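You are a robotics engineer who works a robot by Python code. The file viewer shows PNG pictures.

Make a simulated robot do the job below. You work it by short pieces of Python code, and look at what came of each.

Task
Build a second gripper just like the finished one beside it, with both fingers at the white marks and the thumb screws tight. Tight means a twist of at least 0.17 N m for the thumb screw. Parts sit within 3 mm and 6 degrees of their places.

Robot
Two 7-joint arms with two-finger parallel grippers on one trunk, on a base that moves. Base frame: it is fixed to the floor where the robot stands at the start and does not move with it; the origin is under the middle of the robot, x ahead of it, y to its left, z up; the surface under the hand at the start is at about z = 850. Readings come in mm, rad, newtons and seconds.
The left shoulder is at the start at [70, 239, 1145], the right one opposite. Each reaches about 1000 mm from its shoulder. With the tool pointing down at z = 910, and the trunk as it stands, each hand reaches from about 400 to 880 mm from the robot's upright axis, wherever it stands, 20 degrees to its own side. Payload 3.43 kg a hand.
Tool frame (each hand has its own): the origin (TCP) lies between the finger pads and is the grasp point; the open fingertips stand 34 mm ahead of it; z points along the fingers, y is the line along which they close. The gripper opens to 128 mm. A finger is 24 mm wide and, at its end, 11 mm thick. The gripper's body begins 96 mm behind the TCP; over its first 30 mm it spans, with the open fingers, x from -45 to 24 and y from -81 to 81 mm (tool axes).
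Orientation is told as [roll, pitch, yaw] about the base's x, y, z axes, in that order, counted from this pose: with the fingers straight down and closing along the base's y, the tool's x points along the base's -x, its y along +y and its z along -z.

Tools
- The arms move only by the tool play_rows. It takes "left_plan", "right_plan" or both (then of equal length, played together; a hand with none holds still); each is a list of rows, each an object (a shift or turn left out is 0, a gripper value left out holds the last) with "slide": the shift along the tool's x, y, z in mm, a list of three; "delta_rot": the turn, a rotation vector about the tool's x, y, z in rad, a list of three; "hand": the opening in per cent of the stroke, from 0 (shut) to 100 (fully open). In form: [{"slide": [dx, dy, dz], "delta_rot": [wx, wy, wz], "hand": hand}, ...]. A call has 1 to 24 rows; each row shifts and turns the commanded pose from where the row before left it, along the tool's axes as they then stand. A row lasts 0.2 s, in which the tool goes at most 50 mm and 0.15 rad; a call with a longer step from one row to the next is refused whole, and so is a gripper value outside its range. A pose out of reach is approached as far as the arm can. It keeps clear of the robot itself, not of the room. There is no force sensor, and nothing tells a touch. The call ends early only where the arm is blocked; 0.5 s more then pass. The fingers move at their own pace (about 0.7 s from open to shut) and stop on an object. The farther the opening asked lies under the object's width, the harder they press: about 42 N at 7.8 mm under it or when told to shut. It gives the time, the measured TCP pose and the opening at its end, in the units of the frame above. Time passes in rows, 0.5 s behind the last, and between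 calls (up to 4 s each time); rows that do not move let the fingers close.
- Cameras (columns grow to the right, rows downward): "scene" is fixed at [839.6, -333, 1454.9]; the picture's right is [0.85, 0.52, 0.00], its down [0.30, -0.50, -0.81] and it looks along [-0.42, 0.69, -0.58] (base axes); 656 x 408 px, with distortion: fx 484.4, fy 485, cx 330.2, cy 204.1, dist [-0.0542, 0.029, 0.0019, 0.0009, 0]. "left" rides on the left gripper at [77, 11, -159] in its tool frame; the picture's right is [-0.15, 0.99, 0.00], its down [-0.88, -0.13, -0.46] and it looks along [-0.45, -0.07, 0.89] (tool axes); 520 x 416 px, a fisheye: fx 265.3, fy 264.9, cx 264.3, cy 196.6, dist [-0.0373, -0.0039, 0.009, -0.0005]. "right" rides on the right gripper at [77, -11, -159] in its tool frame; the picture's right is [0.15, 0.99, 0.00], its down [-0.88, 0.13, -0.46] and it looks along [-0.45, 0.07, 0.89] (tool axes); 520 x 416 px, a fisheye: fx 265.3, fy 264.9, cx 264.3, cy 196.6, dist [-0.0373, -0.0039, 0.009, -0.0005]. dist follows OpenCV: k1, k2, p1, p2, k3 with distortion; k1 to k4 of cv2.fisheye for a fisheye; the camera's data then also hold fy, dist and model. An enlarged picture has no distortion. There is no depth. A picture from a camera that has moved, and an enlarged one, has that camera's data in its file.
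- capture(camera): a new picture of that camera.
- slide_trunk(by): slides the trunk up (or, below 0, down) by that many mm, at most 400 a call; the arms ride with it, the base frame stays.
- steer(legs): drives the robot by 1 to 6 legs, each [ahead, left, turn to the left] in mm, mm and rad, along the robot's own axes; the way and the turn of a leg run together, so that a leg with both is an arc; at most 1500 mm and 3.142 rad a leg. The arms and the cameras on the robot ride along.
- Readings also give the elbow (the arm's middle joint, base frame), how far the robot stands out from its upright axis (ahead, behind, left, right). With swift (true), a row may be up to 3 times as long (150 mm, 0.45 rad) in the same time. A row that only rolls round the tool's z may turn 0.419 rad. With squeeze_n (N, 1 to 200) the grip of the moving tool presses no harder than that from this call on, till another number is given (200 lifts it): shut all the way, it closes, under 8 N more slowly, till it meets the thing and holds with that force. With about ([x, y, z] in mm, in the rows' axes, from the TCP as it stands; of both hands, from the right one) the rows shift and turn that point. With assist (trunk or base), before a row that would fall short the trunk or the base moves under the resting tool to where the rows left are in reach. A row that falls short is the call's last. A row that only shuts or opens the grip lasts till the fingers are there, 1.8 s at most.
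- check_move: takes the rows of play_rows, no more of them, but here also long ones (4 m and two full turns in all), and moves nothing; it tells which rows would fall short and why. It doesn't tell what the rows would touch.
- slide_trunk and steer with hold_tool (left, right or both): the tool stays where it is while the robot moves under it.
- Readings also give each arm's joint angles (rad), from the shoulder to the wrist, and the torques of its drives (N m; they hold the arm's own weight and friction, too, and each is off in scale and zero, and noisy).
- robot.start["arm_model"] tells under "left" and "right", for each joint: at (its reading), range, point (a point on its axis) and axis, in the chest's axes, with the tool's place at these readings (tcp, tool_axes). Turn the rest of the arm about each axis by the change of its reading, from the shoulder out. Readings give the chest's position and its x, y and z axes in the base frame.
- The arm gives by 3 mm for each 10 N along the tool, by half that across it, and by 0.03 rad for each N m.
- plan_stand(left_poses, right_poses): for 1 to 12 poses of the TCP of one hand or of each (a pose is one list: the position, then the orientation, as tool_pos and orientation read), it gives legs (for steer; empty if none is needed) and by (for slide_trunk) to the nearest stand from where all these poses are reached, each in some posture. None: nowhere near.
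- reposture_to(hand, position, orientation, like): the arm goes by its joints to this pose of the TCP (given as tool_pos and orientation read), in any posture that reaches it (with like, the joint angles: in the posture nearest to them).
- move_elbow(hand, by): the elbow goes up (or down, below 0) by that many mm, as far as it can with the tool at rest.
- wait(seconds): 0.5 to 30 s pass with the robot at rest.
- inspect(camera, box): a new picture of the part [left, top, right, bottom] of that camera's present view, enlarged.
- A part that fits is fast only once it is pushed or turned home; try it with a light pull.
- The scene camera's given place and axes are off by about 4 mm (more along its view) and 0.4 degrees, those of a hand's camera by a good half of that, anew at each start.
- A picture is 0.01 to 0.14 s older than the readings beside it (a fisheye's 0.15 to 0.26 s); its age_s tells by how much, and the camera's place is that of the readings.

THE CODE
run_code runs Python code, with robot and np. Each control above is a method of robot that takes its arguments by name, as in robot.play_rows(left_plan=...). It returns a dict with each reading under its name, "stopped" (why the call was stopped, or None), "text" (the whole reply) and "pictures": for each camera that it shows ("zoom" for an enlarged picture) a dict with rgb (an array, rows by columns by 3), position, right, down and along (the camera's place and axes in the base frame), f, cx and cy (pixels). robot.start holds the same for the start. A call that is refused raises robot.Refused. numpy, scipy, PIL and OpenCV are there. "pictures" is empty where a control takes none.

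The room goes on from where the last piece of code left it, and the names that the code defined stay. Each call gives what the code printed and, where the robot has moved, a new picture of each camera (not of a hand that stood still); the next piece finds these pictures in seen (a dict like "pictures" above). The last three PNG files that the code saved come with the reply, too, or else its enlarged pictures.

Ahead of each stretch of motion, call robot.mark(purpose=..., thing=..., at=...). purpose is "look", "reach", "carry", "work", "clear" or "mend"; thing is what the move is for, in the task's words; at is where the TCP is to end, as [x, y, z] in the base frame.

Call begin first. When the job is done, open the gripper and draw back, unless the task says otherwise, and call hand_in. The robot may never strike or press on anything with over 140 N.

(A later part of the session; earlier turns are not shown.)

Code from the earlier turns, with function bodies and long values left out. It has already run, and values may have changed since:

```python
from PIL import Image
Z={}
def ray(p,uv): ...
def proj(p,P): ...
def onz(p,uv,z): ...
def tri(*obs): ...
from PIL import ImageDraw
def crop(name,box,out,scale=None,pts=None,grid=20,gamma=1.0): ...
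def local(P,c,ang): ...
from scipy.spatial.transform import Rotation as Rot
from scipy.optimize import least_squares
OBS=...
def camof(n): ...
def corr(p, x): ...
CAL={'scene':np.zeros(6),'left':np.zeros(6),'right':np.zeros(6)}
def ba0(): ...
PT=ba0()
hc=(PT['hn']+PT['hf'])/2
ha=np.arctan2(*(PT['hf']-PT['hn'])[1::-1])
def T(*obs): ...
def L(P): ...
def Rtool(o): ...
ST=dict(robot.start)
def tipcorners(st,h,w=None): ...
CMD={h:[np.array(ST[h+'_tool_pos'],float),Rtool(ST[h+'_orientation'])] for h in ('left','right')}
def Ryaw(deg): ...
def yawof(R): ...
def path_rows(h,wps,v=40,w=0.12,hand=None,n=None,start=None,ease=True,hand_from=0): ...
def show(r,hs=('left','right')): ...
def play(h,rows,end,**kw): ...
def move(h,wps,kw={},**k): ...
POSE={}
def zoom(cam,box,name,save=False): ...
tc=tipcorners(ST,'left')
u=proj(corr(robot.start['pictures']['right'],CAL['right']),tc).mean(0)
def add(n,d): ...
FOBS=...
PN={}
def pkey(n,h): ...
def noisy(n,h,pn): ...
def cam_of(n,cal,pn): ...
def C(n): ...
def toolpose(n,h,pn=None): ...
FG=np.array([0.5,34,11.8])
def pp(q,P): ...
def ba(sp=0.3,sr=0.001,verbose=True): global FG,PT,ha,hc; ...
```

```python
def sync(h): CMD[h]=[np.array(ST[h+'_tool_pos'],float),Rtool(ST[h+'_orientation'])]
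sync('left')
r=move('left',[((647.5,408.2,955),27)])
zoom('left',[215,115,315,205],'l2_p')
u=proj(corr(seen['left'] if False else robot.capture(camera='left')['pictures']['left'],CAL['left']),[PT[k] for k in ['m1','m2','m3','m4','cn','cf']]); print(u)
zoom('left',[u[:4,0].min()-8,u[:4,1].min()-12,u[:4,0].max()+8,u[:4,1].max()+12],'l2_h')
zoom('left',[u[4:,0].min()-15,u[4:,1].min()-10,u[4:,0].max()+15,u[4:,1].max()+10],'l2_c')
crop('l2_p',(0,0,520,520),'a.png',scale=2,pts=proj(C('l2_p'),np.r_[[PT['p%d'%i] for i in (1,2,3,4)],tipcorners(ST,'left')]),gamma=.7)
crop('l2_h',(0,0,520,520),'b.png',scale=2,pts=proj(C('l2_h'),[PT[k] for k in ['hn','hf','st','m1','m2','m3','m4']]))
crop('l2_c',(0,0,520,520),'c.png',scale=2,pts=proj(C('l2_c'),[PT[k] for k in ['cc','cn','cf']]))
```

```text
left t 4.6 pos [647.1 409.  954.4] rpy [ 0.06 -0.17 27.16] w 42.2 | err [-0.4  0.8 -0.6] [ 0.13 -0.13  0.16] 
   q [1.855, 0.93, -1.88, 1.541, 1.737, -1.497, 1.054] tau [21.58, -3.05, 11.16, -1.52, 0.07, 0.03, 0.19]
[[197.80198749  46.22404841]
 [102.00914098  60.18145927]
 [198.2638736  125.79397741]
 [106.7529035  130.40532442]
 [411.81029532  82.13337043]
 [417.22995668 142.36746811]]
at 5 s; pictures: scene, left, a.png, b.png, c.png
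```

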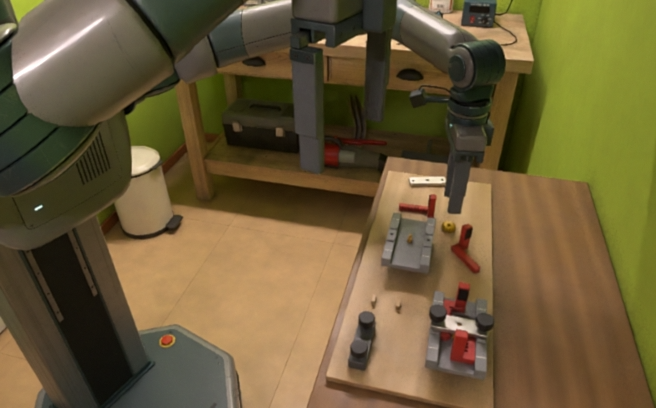

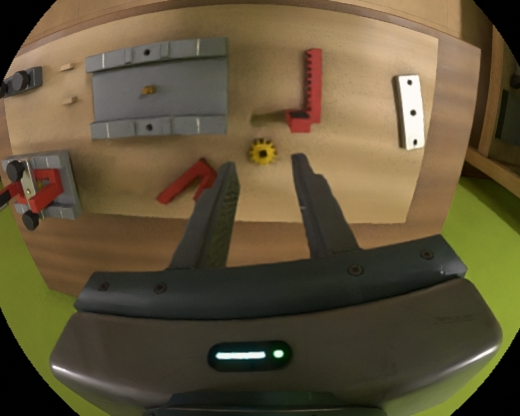

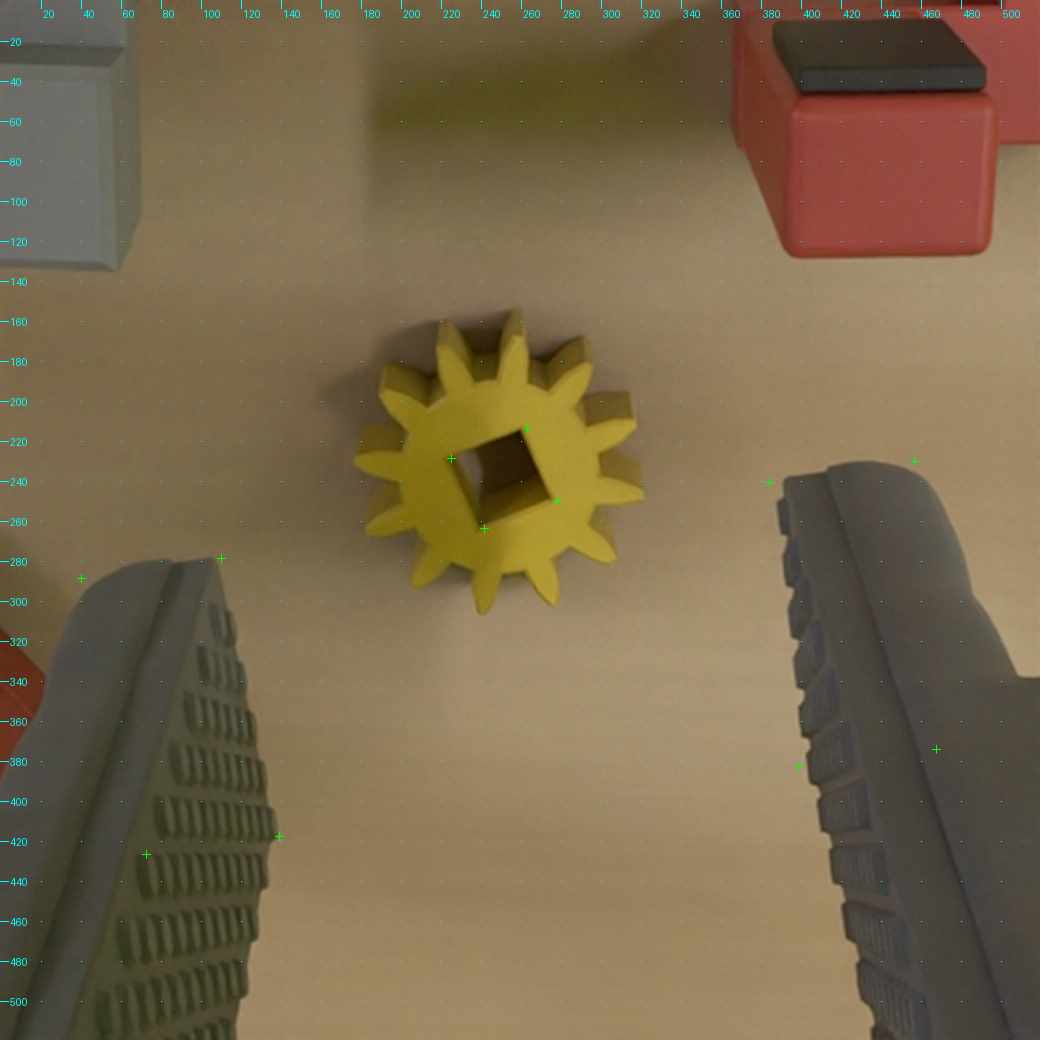

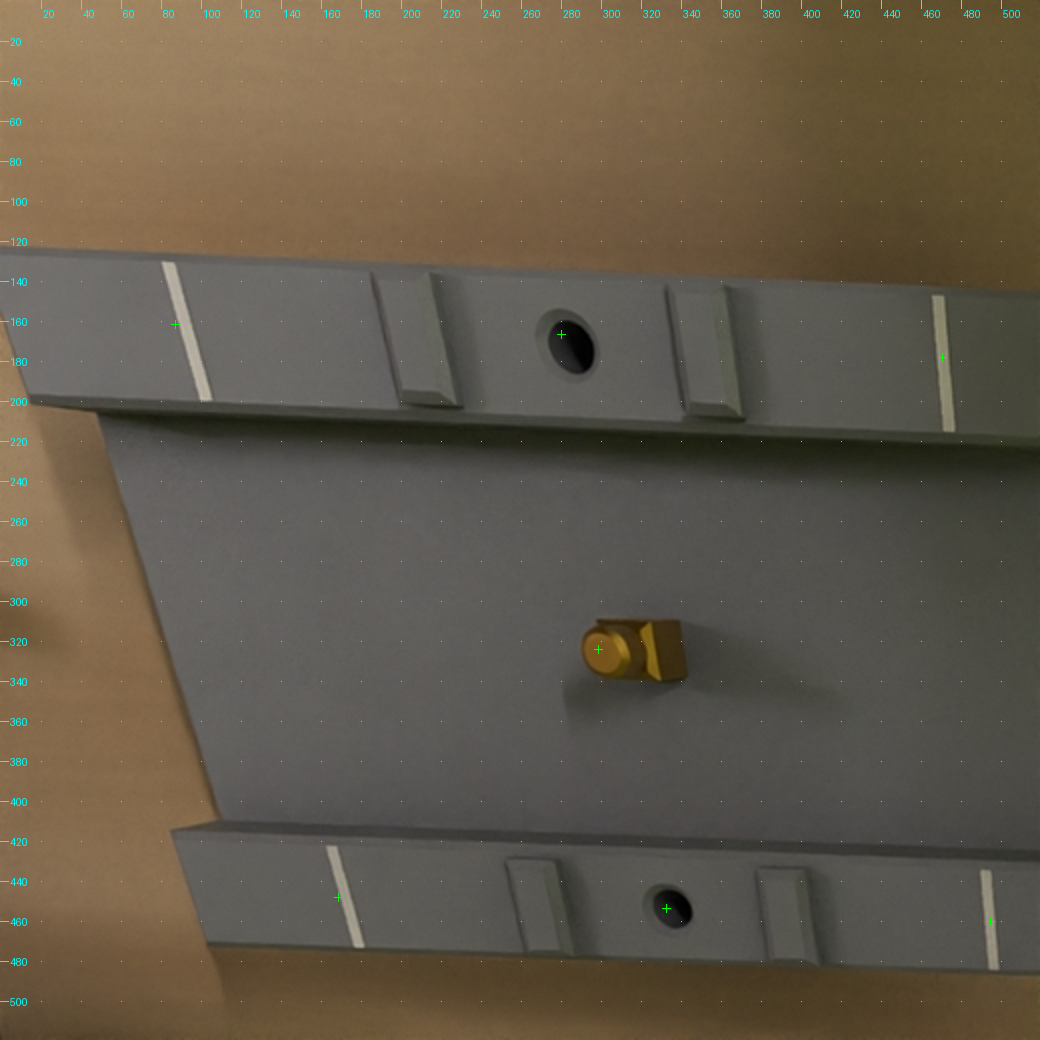

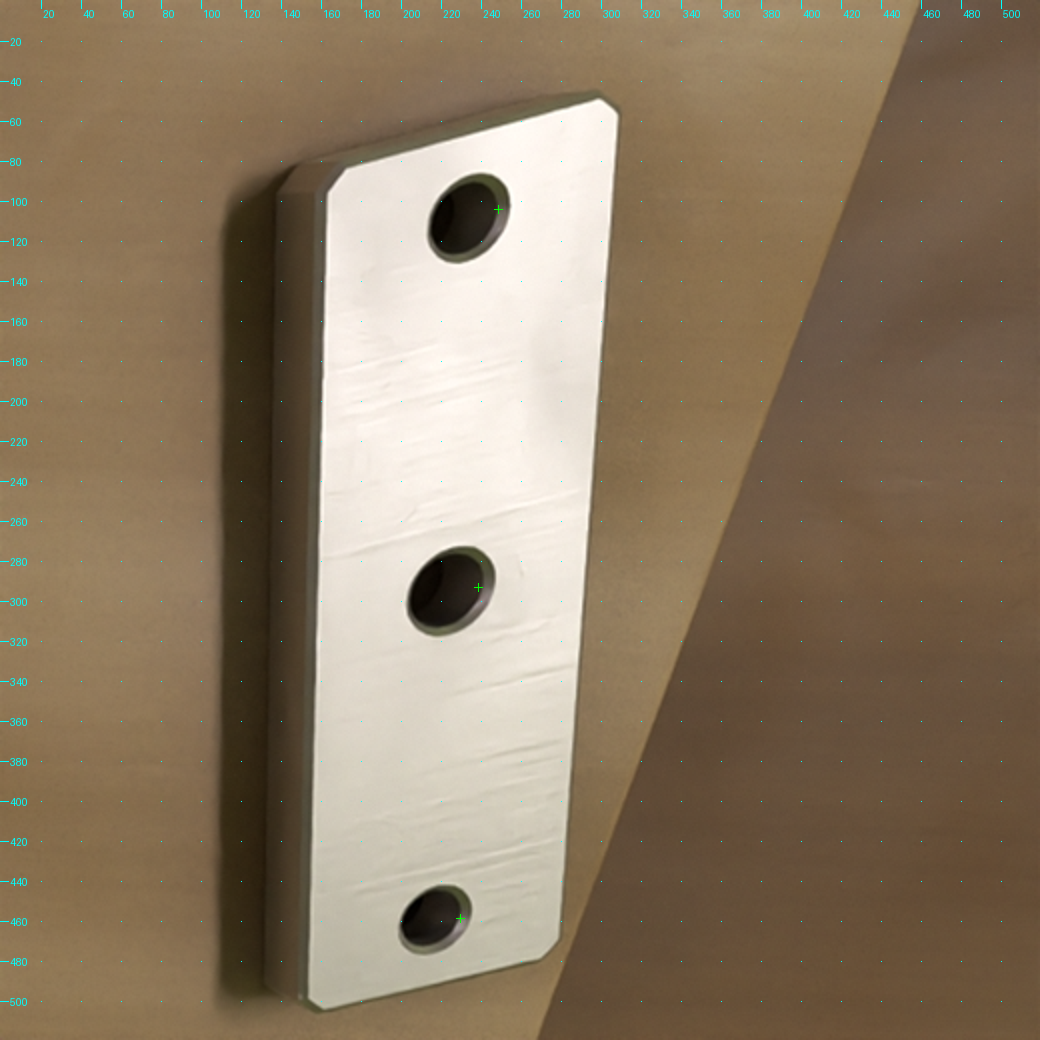

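```python
add('l2_h',dict(hn=(282.5,171.8),hf=(333.5,452.7),st=(301,324.5),m2=(93,165.2),m1=(471.3,181.5),m4=(171.9,448),m3=(494.3,459.5)))
add('l2_c',dict(cn=(233.5,108.3),cc=(224.7,294.5),cf=(217,459)))
add('l2_p',dict(p1=(260,213.5),p2=(276.5,249),p3=(239,264),p4=(222.5,228.5)))
FOBS+=[('l2_p','left',-1,1,(107,278)),('l2_p','left',1,1,(391,238.5))]
ba(sp=0.5,sr=0.0015)
for k in ['p1','p2','p3','p4','cc','cn','cf','st','At']: print(k,PT[k].round(1))
def zoomat(cam,P,half,name):
    ref=corr(robot.capture(camera=cam)['pictures'][cam],CAL[cam]); u=proj(ref,P).mean(0)
    if cam=='scene': box=[u[0]-half*1.6,u[1]-half,u[0]+half*1.6,u[1]+half]; W,H=656,408
    else: box=[u[0]-half,u[1]-half,u[0]+half,u[1]+half]; W,H=520,416
    box=[max(0,box[0]),max(0,box[1]),min(W,box[2]),min(H,box[3])]
    return zoom(cam,box,name)
def tips2(n,h):
    p,R=toolpose(n,h); w=POSE[n][h+'_grip_width']
    return np.array([p+R@[x*FG[2],s*(w/2+t),FG[1]] for s in (-1,1) for t in (FG[0],11) for x in (-1,1)])
zoomat('scene',[[647,409,905]],34,'s2_t'); zoomat('right',[[647,409,905]],33,'r2_t')
pp4=[PT['p%d'%i] for i in (1,2,3,4)]
crop('s2_t',(170,40,490,360),'a.png',pts=proj(C('s2_t'),np.r_[pp4,tips2('s2_t','left')]),gamma=.6,grid=10)
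crop('r2_t',(100,100,420,420),'b.png',pts=proj(C('r2_t'),np.r_[pp4,tips2('r2_t','left')]),gamma=.6,grid=10)
```

```text
[[-3.976  -1.394  -0.4638 -0.0064 -0.0027  0.0057]
 [-0.6501 -0.7764  1.3348 -0.0048  0.002  -0.0012]
 [-0.3083  0.3125  0.6355  0.0031 -0.0011 -0.001 ]] fg [ 0.82 33.84 11.66]
rms 0.61 [(('l1_a', 'left', -1, 1), np.float64(-2.1)), (('l2_p', 'left', -1, 1), np.float64(2.5)), (('l2_p', 'left', 1, 1), np.float64(2.5))]
('left', 0.0) [-0.0443 -0.4621  0.8171 -0.0016 -0.0014 -0.0004]
('left', 3.1) [ 0.6506  0.2954 -1.7145  0.0001 -0.0004  0.0013]
('left', 4.6) [-0.1621  0.4117  0.3984  0.0004  0.0012 -0.0004]
('right', 0.0) [-0.1742 -0.0998 -0.0598  0.0002  0.0003 -0.0001]
('right', 3.1) [-0.0817 -0.1134 -0.1134 -0.0006  0.0001  0.0003]
housing [611.52 296.18 907.56] 16.77 sd [0.5  0.51 1.04]
p1 [642.4 408.6 873.4]
p2 [648.1 413.7 873.1]
p3 [653.2 408.  872.9]
p4 [647.6 402.8 872.9]
cc [550.7 538.2 871. ]
cn [523.5 520.3 870.9]
cf [577.8 556.  871. ]
st [611.6 296.3 912.9]
At [534.8 424.9 872.7]
at 5 s; pictures: a.png, b.png
```

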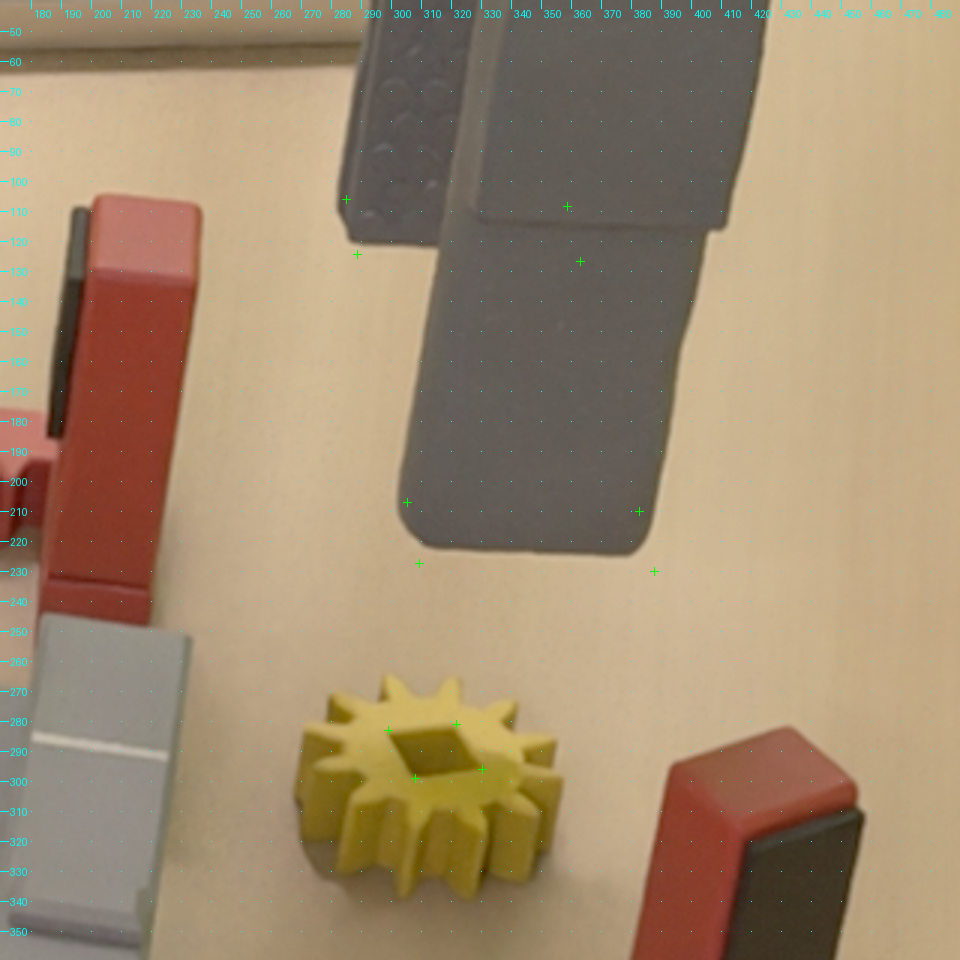

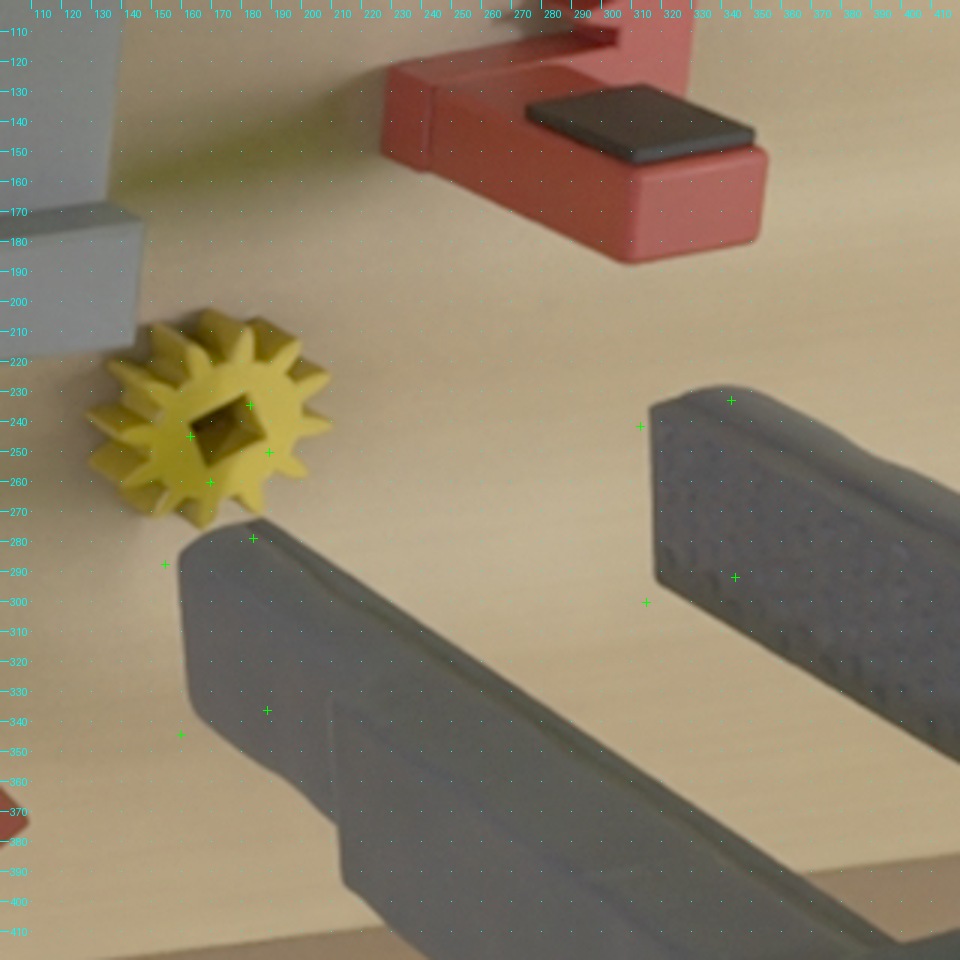

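```python
for n in ['l_tipL','l1_a','l2_p','l2_h','r_hous2','r1_tips','r2_t']:
    h=camof(n); R=Rtool(POSE[n][h+'_orientation']); p=np.array(POSE[n][h+'_tool_pos']); z=Z[n]
    print(n,(R.T@(z['position']-p)).round(2),(R.T@z['right']).round(4),(R.T@z['along']).round(4),p,z['position'])
r=robot.capture(camera='left'); print(r.keys(), r['text'])
print(robot.check_move(left_plan=[{'slide':[0,0,0]}]))
```

```text
l_tipL [  76.03   10.6  -158.51] [-0.1465  0.9892 -0.0008] [-0.4486 -0.0657  0.8913] [ 397.9  479.  1131.4] [ 321.7  490.  1289.8]
l1_a [  75.92   11.11 -159.29] [-0.1466  0.9892 -0.0006] [-0.4494 -0.066   0.8908] [ 574.3  427.9 1021.4] [ 498.4  415.5 1180.6]
l2_p [  76.96   11.34 -159.82] [-0.1462  0.9893  0.0001] [-0.4488 -0.0665  0.8912] [647.1 409.  954.4] [ 573.1  383.6 1114. ]
l2_h [  76.96   11.34 -159.82] [-0.1462  0.9893  0.0001] [-0.4488 -0.0665  0.8912] [647.1 409.  954.4] [ 573.1  383.6 1114. ]
r_hous2 [  77.12  -13.77 -157.91] [ 0.1463  0.9892 -0.0022] [-0.4525  0.069   0.889 ] [ 596.7   89.6 1223.4] [ 519.9   76.3 1381.5]
r1_tips [  76.82  -13.67 -158.01] [ 0.1463  0.9892 -0.0013] [-0.4516  0.068   0.8896] [ 596.4   89.9 1223.5] [ 519.9   76.7 1381.7]
r2_t [  77.01  -11.47 -155.81] [0.1462 0.9893 0.0005] [-0.4499  0.0662  0.8907] [ 596.2   88.6 1224.8] [ 519.5   77.6 1380.8]
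dict_keys(['stopped', 'text', 'taken', 'pictures']) taken
{'stopped': None, 'text': 'every row is in reach', 'every row is in reach': '', 'pictures': {}}
at 5 s; pictures: scene
```

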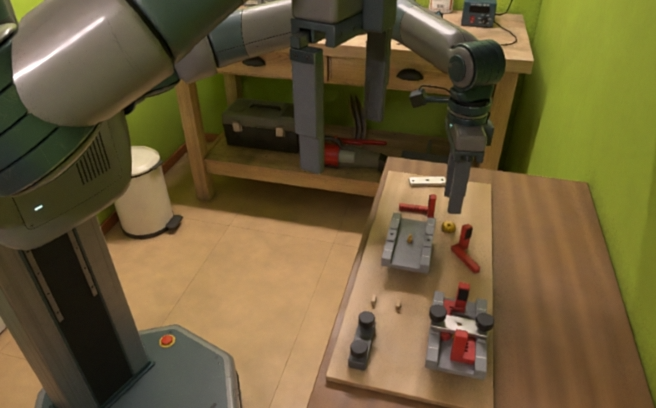

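```python
def nominal(h):
    s=1 if h=='left' else -1
    along=np.array([-0.4492,-0.0665*s,0.891]); along/=np.linalg.norm(along)
    right=np.array([-0.1463*s,0.9892,0]); right-=along*(right@along); right/=np.linalg.norm(right)
    return np.array([76.7,11.3*s,-158.7]),np.c_[right,np.cross(along,right),along]
MOUNT={h:nominal(h) for h in('left','right')}
PRIOR={}
def prior(n,h):
    k=pkey(n,h)
    if k not in PRIOR or (not PRIOR[k][2] and camof(n)==h):
        p=np.array(POSE[n][h+'_tool_pos'],float); R=Rtool(POSE[n][h+'_orientation']); both=camof(n)==h
        if both:
            z=Z[n]; Rc=np.array([z['right'],z['down'],z['along']]).T; U,_,Vt=np.linalg.svd(Rc); R2=U@Vt@MOUNT[h][1].T
            R=Rot.from_matrix([R,R2]).mean().as_matrix(); p=(p+np.array(z['position'])-R@MOUNT[h][0])/2
        PRIOR[k]=(p,R,both)
    return PRIOR[k][:2]
def toolpose(n,h,pn=None):
    p,R=prior(n,h); x=(PN if pn is None else pn).get(pkey(n,h),np.zeros(6))
    return p+x[:3],Rot.from_rotvec(x[3:]).as_matrix()@R
def cam_at(z,h,p,R,cal):
    t,Rm=MOUNT[h]; x=cal[h]; q=dict(z)
    q['position']=p+R@(t+Rm@x[:3]); q['right'],q['down'],q['along']=(R@Rm@Rot.from_rotvec(x[3:]).as_matrix()).T
    return q
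def cam_of(n,cal,pn):
    c=camof(n)
    if c=='scene': return corr(Z[n],cal[c])
    return cam_at(Z[n],c,*toolpose(n,c,pn),cal)
for n in Z:
    if camof(n)!='scene': prior(n,camof(n))
add('r2_t',dict(p1=(181.7,231),p2=(188,245.5),p3=(168.5,255.3),p4=(162.3,240.7)))
FOBS+=[('r2_t','left',1,1,(316,236)),('r2_t','left',1,-1,(318,293)),('r2_t','left',-1,1,(186.5,272.3)),('s2_t','left',1,1,(286,120.3))]
PN.clear(); ba(sp=0.6,sr=0.001)
for k in ['p1','p2','p3','p4','cc','cn','cf','st','At']: print(k,PT[k].round(1))
print(toolpose('l2_p','left')[0])
```

```text
[[-5.397  -1.3983 -0.6824 -0.0076 -0.001   0.0053]
 [-0.6339 -0.2575  1.9131 -0.0045  0.0008 -0.0005]
 [-1.343  -0.0154  0.8668  0.0013 -0.0016  0.0004]] fg [ 0.75 33.77 11.67]
rms 0.51 []
('left', 0.0) [-0.0282 -0.3529  0.8526 -0.0004 -0.0006 -0.0001]
('left', 3.1) [ 0.8983  0.475  -1.9125  0.0001 -0.0002  0.0008]
('left', 4.6) [-0.5887  0.1188  0.4771  0.0001  0.0005 -0.0004]
('right', 0.0) [-0.1462 -0.1028 -0.1407 -0.0001  0.0002  0.0001]
('right', 3.1) [-0.124  -0.0428 -0.0517 -0.0001  0.0001  0.0001]
('right', 4.6) [ 0.2613 -0.0126  0.0195  0.0001 -0.0002 -0.0002]
housing [611.93 295.88 906.67] 16.7 sd [0.55 0.51 0.93]
p1 [643.  408.3 872.4]
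p2 [648.7 413.5 872.1]
p3 [653.8 407.7 871.9]
p4 [648.2 402.6 872. ]
cc [551.4 538.1 869.8]
cn [524.2 520.3 869.8]
cf [578.5 555.9 869.8]
st [612.1 296.  912. ]
At [535.3 424.8 871.6]
[646.37021612 409.06910339 955.42772898]
at 5 s; pictures: none, as the robot has not moved
```

```python
def overlay(n,polys,box,out,scale=None,gamma=.7,cols=None,grid=0):
    crop(n,box,out,scale=scale,gamma=gamma,grid=grid); I=Image.open(out); d=ImageDraw.Draw(I); l,t,r,b=box; s=I.size[0]/(r-l); q=C(n)
    for i,P in enumerate(polys):
        u=(proj(q,P)-[l-.5,t-.5])*s; d.line([tuple(a) for a in u],fill=(cols[i] if cols else (0,255,0)),width=1)
    I.save(out)
def Rz(deg): return Rot.from_euler('z',deg,degrees=True).as_matrix()
def square(c,half,deg): return np.array([np.array(c)+Rz(deg)@[a*half,b*half,0] for a,b in[(1,1),(-1,1),(-1,-1),(1,-1),(1,1)]])
def circle(c,r,n=36): return np.array([np.array(c)+[r*np.cos(t),r*np.sin(t),0] for t in np.linspace(0,2*np.pi,n+1)])
def gear(c,deg):
    P=[]
    for k in range(12):
        for r,t in[(9.4,-1.3),(11.5,-1.25),(13.9,-.25),(13.9,.25),(11.5,1.25),(9.4,1.3)]: P.append(np.array(c)+Rz(deg+30*k)@[r,t,0])
    return np.array(P+P[:1])
pc=np.mean([PT['p%d'%i] for i in (1,2,3,4)],0); print(pc)
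tips=[(257,166),(293,177.5),(317.5,211.5),(321,246),(306.5,280),(276,301.5),(241,306),(207,293),(182.5,265),(176.5,230),(190,194.5),(221,170.5)]
W=np.array([onz(C('l2_p'),t,pc[2]) for t in tips]); c2=W.mean(0); an=np.degrees(np.arctan2(W[:,1]-c2[1],W[:,0]-c2[0]))%30; print(c2,an.round(1),an.mean(),np.linalg.norm(W-c2,axis=1).round(1))
overlay('s2_t',[gear(pc,41.7),gear(pc-[0,0,10],41.7),square(pc,3.8,41.7)],(255,250,375,350),'a.png',scale=7)
sh=np.array([*PT['st'][:2],0]); hd=np.degrees(ha)
pol=[square(sh+[0,0,z],3.5,hd) for z in(894.7,903.7)]+[circle(sh+[0,0,912],2.3)]
overlay('l2_h',pol,(270,290,360,360),'b.png',scale=9)
overlay('r_hous2',pol,(195,200,265,260),'c.png',scale=10)
```

```text
[648.44242439 408.01153349 872.12419648]
[648.27025033 407.91100562 872.12419648] [12.6 13.6 10.4 11.9 11.3 10.8 12.1 12.4 11.8 12.4 11.5 10.6] 11.777776704154562 [13.9 14.2 13.9 13.8 13.9 13.9 13.9 13.8 13.9 13.8 13.9 13.9]
at 5 s; pictures: a.png, b.png, c.png
```

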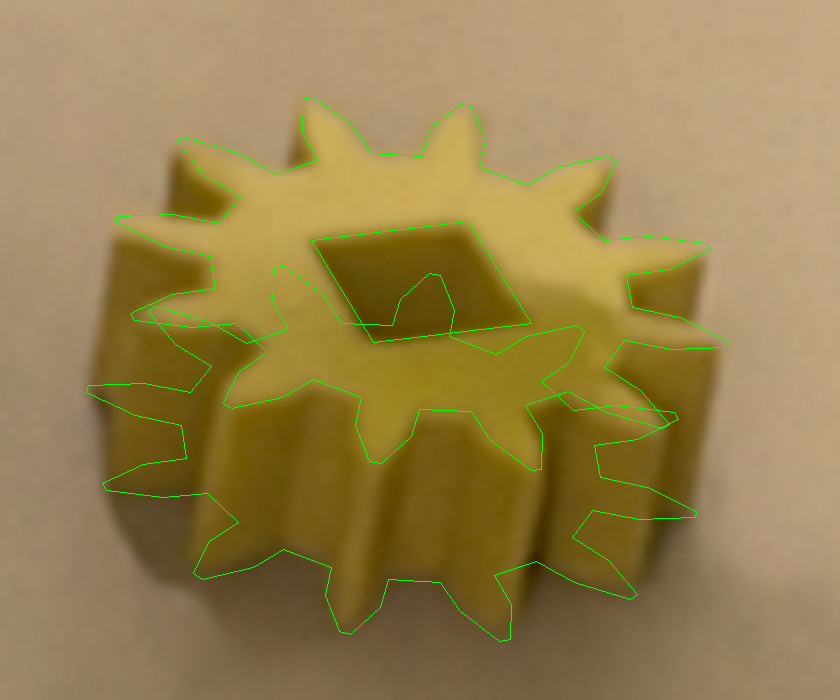

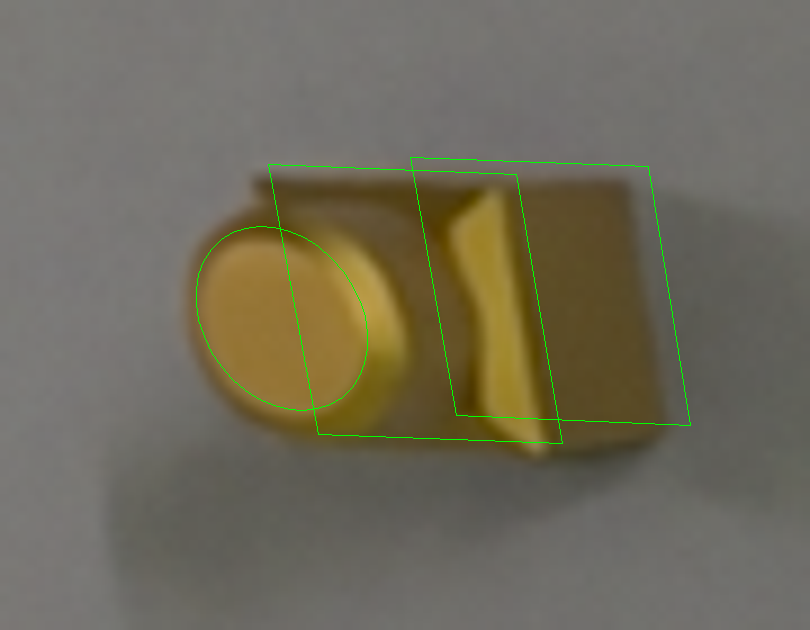

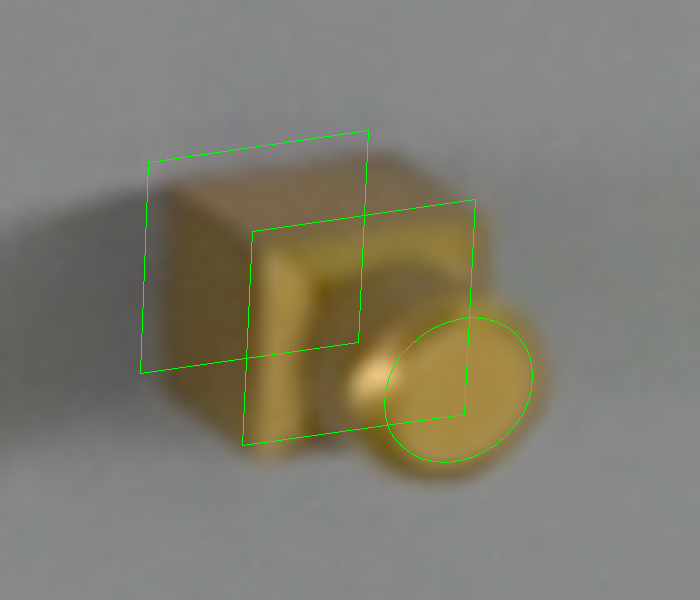

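```python
def settrue(h,n): CMD[h]=list(toolpose(n,h))
settrue('left','l2_p')
r=move('left',[((648.35,408.0,898.0),26.8)],v=20)
zoom('left',[215,125,315,215],'l3_p'); zoomat('scene',[[648,408,875]],34,'s3_t')
pp4=[PT['p%d'%i] for i in (1,2,3,4)]
crop('l3_p',(0,0,520,520),'a.png',scale=2,pts=proj(C('l3_p'),np.r_[pp4,tips2('l3_p','left')]),gamma=.7)
crop('s3_t',(220,90,440,310),'b.png',pts=proj(C('s3_t'),np.r_[pp4,tips2('s3_t','left')]),gamma=.6,grid=10)
print(toolpose('l3_p','left')[0])
```

```text
left t 6.0 pos [648.1 409.2 896.3] rpy [ 0.06 -0.17 27.16] w 42.2 | err [-0.2  1.2 -1.7] [ 0.13 -0.13  0.36] 
   q [1.78, 0.925, -1.916, 1.543, 1.696, -1.396, 1.059] tau [21.93, -1.89, 11.0, -1.18, 0.07, 0.04, 0.24]
[648.67213147 409.1145642  896.65111237]
at 6 s; pictures: scene, left, a.png, b.png
```

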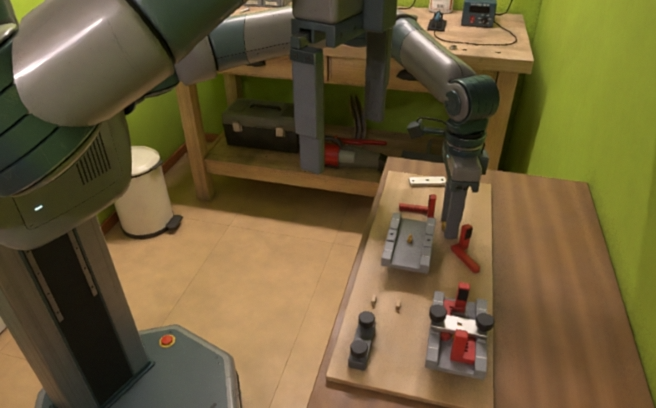

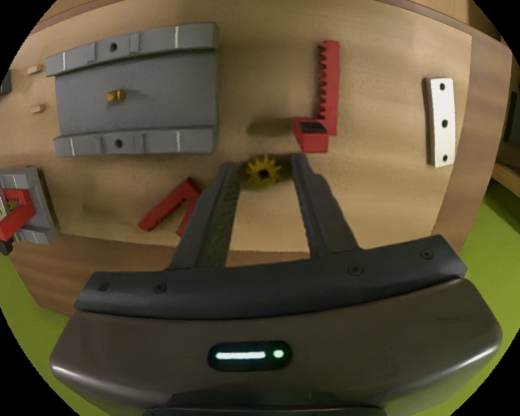

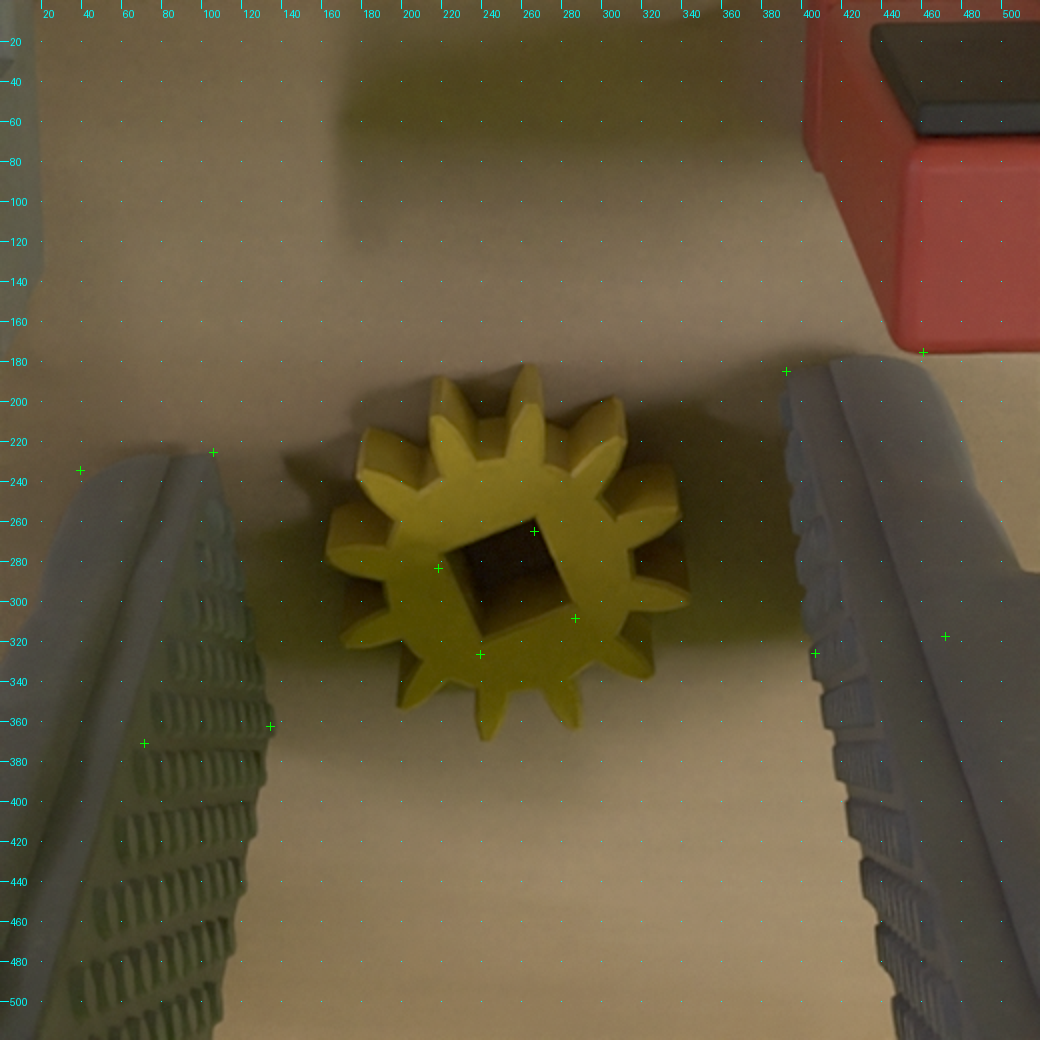

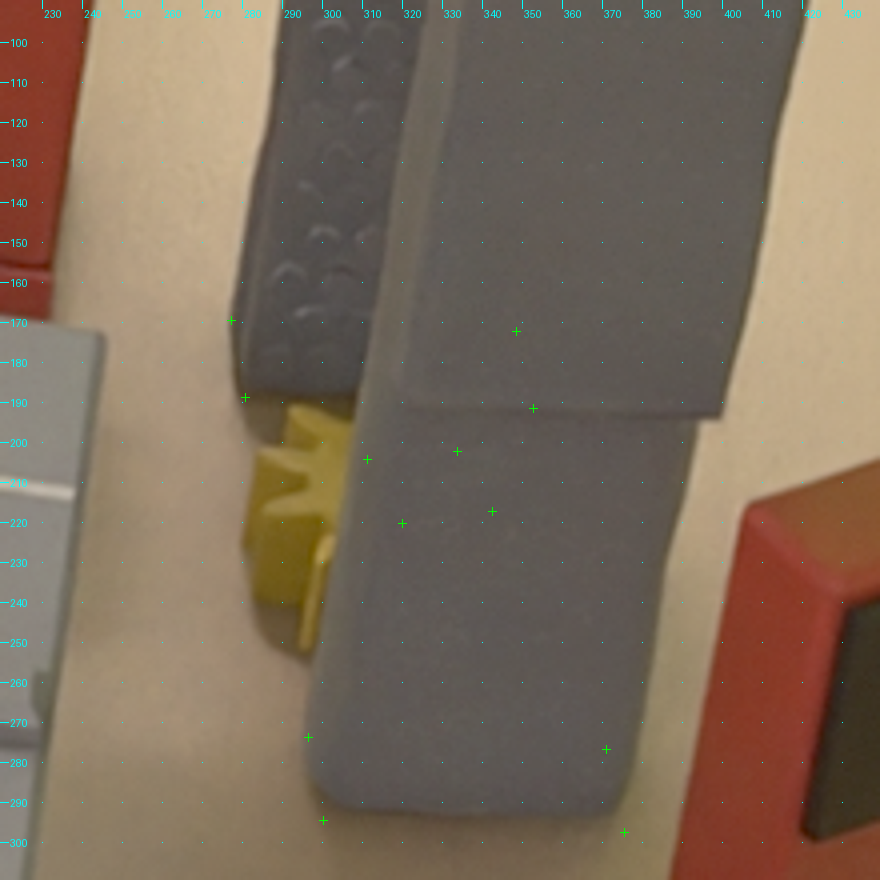

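```python
def zoompts(cam,P,m,name):
    ref=corr(robot.capture(camera=cam)['pictures'][cam],CAL[cam]); u=proj(ref,P); W,H=(656,408) if cam=='scene' else (520,416)
    return zoom(cam,[max(0,u[:,0].min()-m),max(0,u[:,1].min()-m),min(W,u[:,0].max()+m),min(H,u[:,1].max()+m)],name)
HK=['hn','hf','st','m1','m2','m3','m4']
zoompts('left',[PT[k] for k in HK],10,'l3_h'); zoompts('left',[PT[k] for k in ['cn','cf']],12,'l3_c')
def grip(h,w,**kw):
    return play(h,[{'hand':w/128*100}],CMD[h],**kw)
r=grip('left',0,squeeze_n=35)
zoom('left',[230,138,300,208],'l4_p')
crop('l3_h',(0,0,520,520),'a.png',scale=2,pts=proj(C('l3_h'),[PT[k] for k in HK]))
crop('l3_c',(0,0,520,520),'b.png',scale=2,pts=proj(C('l3_c'),[PT[k] for k in ['cc','cn','cf']]))
crop('l4_p',(0,0,520,520),'c.png',scale=2,gamma=.6)
```

```text
left t 7.2 pos [648.2 409.  896.6] rpy [ 0.    0.06 26.81] w 25.7 | err [-0.1  1.  -1.4] [-0.03  0.05  0.01] 
   q [1.778, 0.925, -1.913, 1.539, 1.7, -1.398, 1.051] tau [22.01, -1.66, 10.79, -1.21, 0.06, 0.04, 0.23]
at 7 s; pictures: scene, left, a.png, b.png, c.png
```

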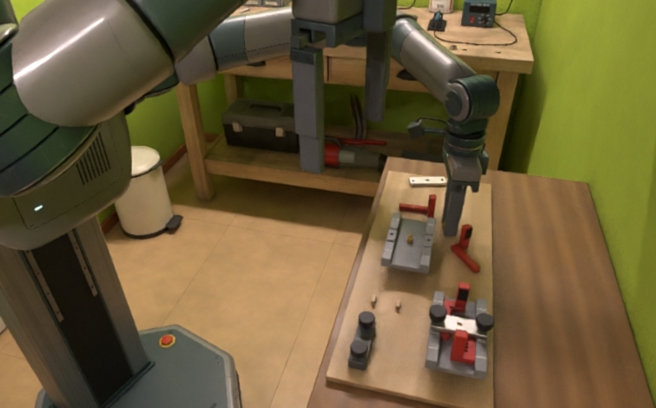

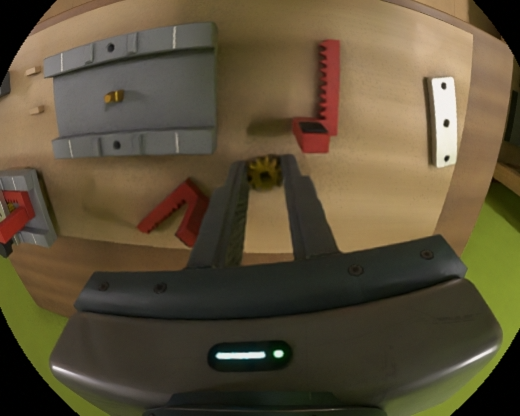

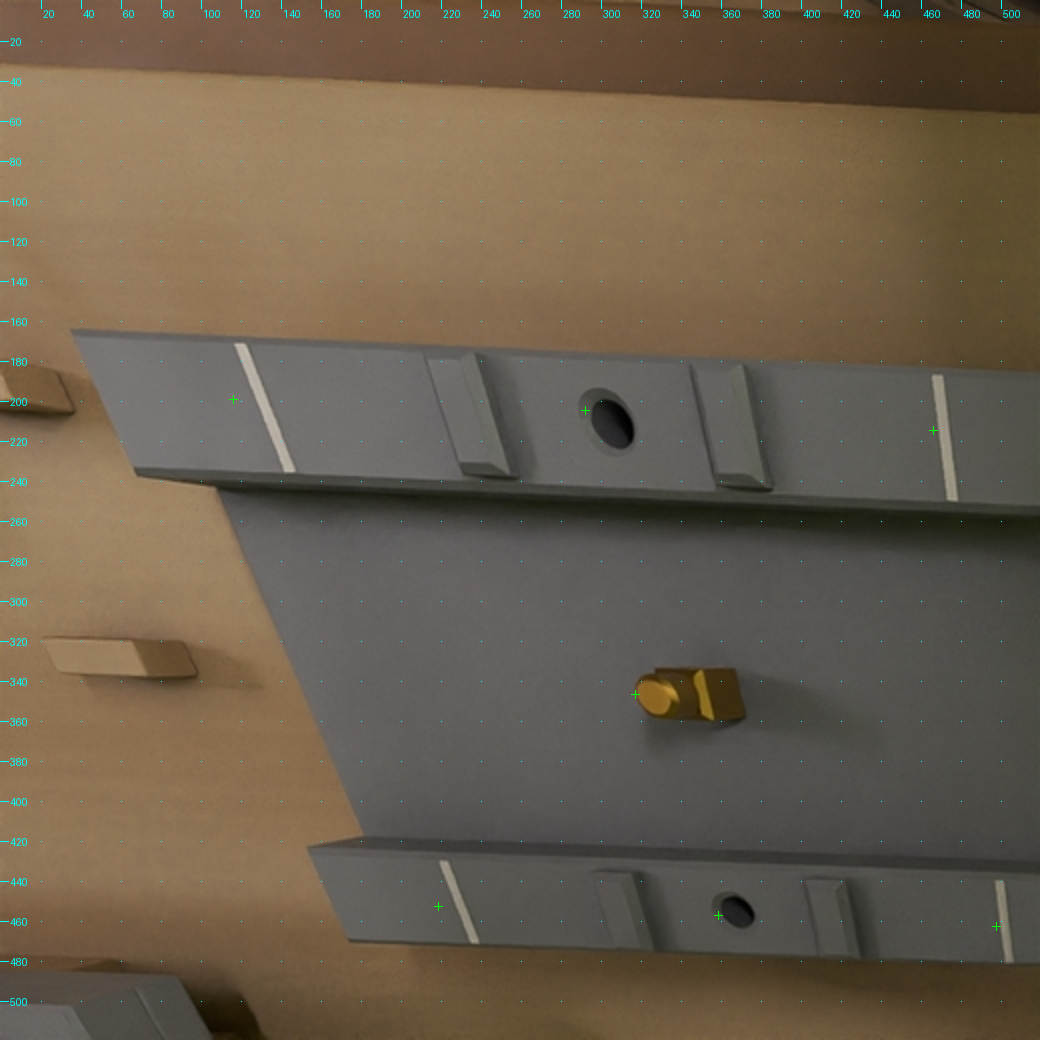

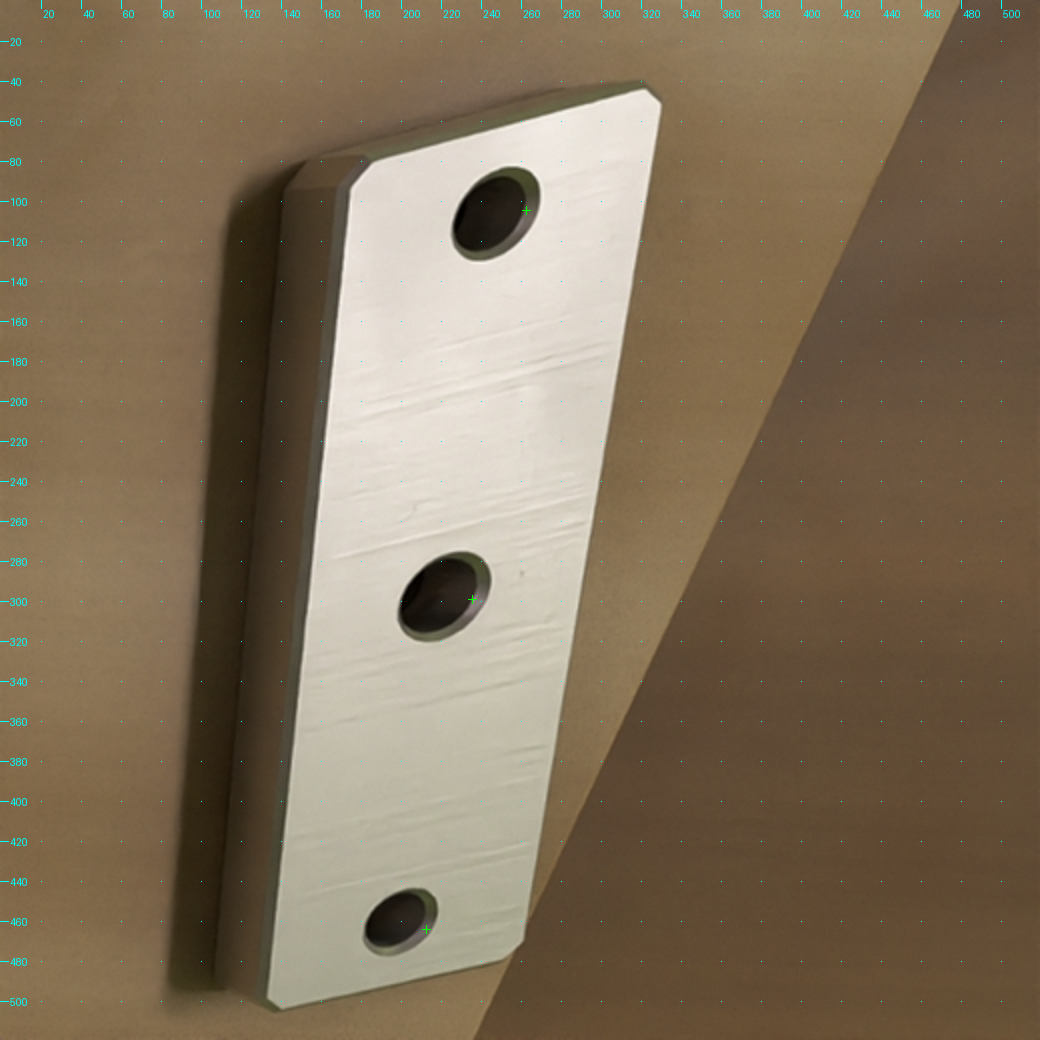

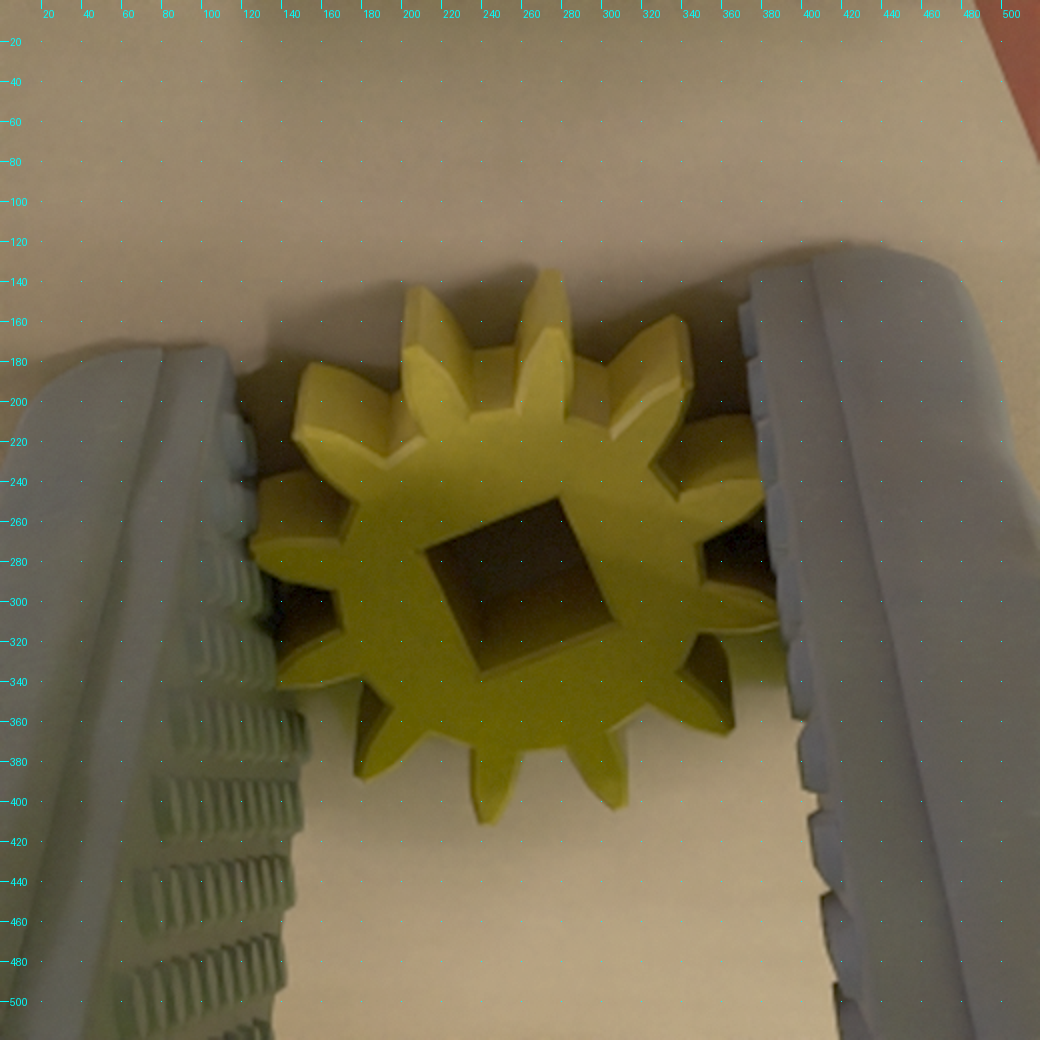

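```python
zoompts('left',[PT[k] for k in HK],10,'l4_h'); zoompts('left',[PT[k] for k in ['cn','cf']],12,'l4_c')
print(Z['l4_h']['position'],Z['l4_p']['position'],Z['l4_h']['age_s'],seen['left']['position'])
crop('l4_h',(0,100,520,520),'a.png',scale=2,pts=proj(C('l4_h'),[PT[k] for k in HK]))
crop('l4_c',(100,0,400,520),'b.png',scale=2,pts=proj(C('l4_c'),[PT[k] for k in ['cc','cn','cf']]))
```

```text
[ 575.3  383.8 1056.6] [ 575.3  383.8 1056.6] 0.2 [ 575.3  383.8 1056.6]
at 7 s; pictures: a.png, b.png
```

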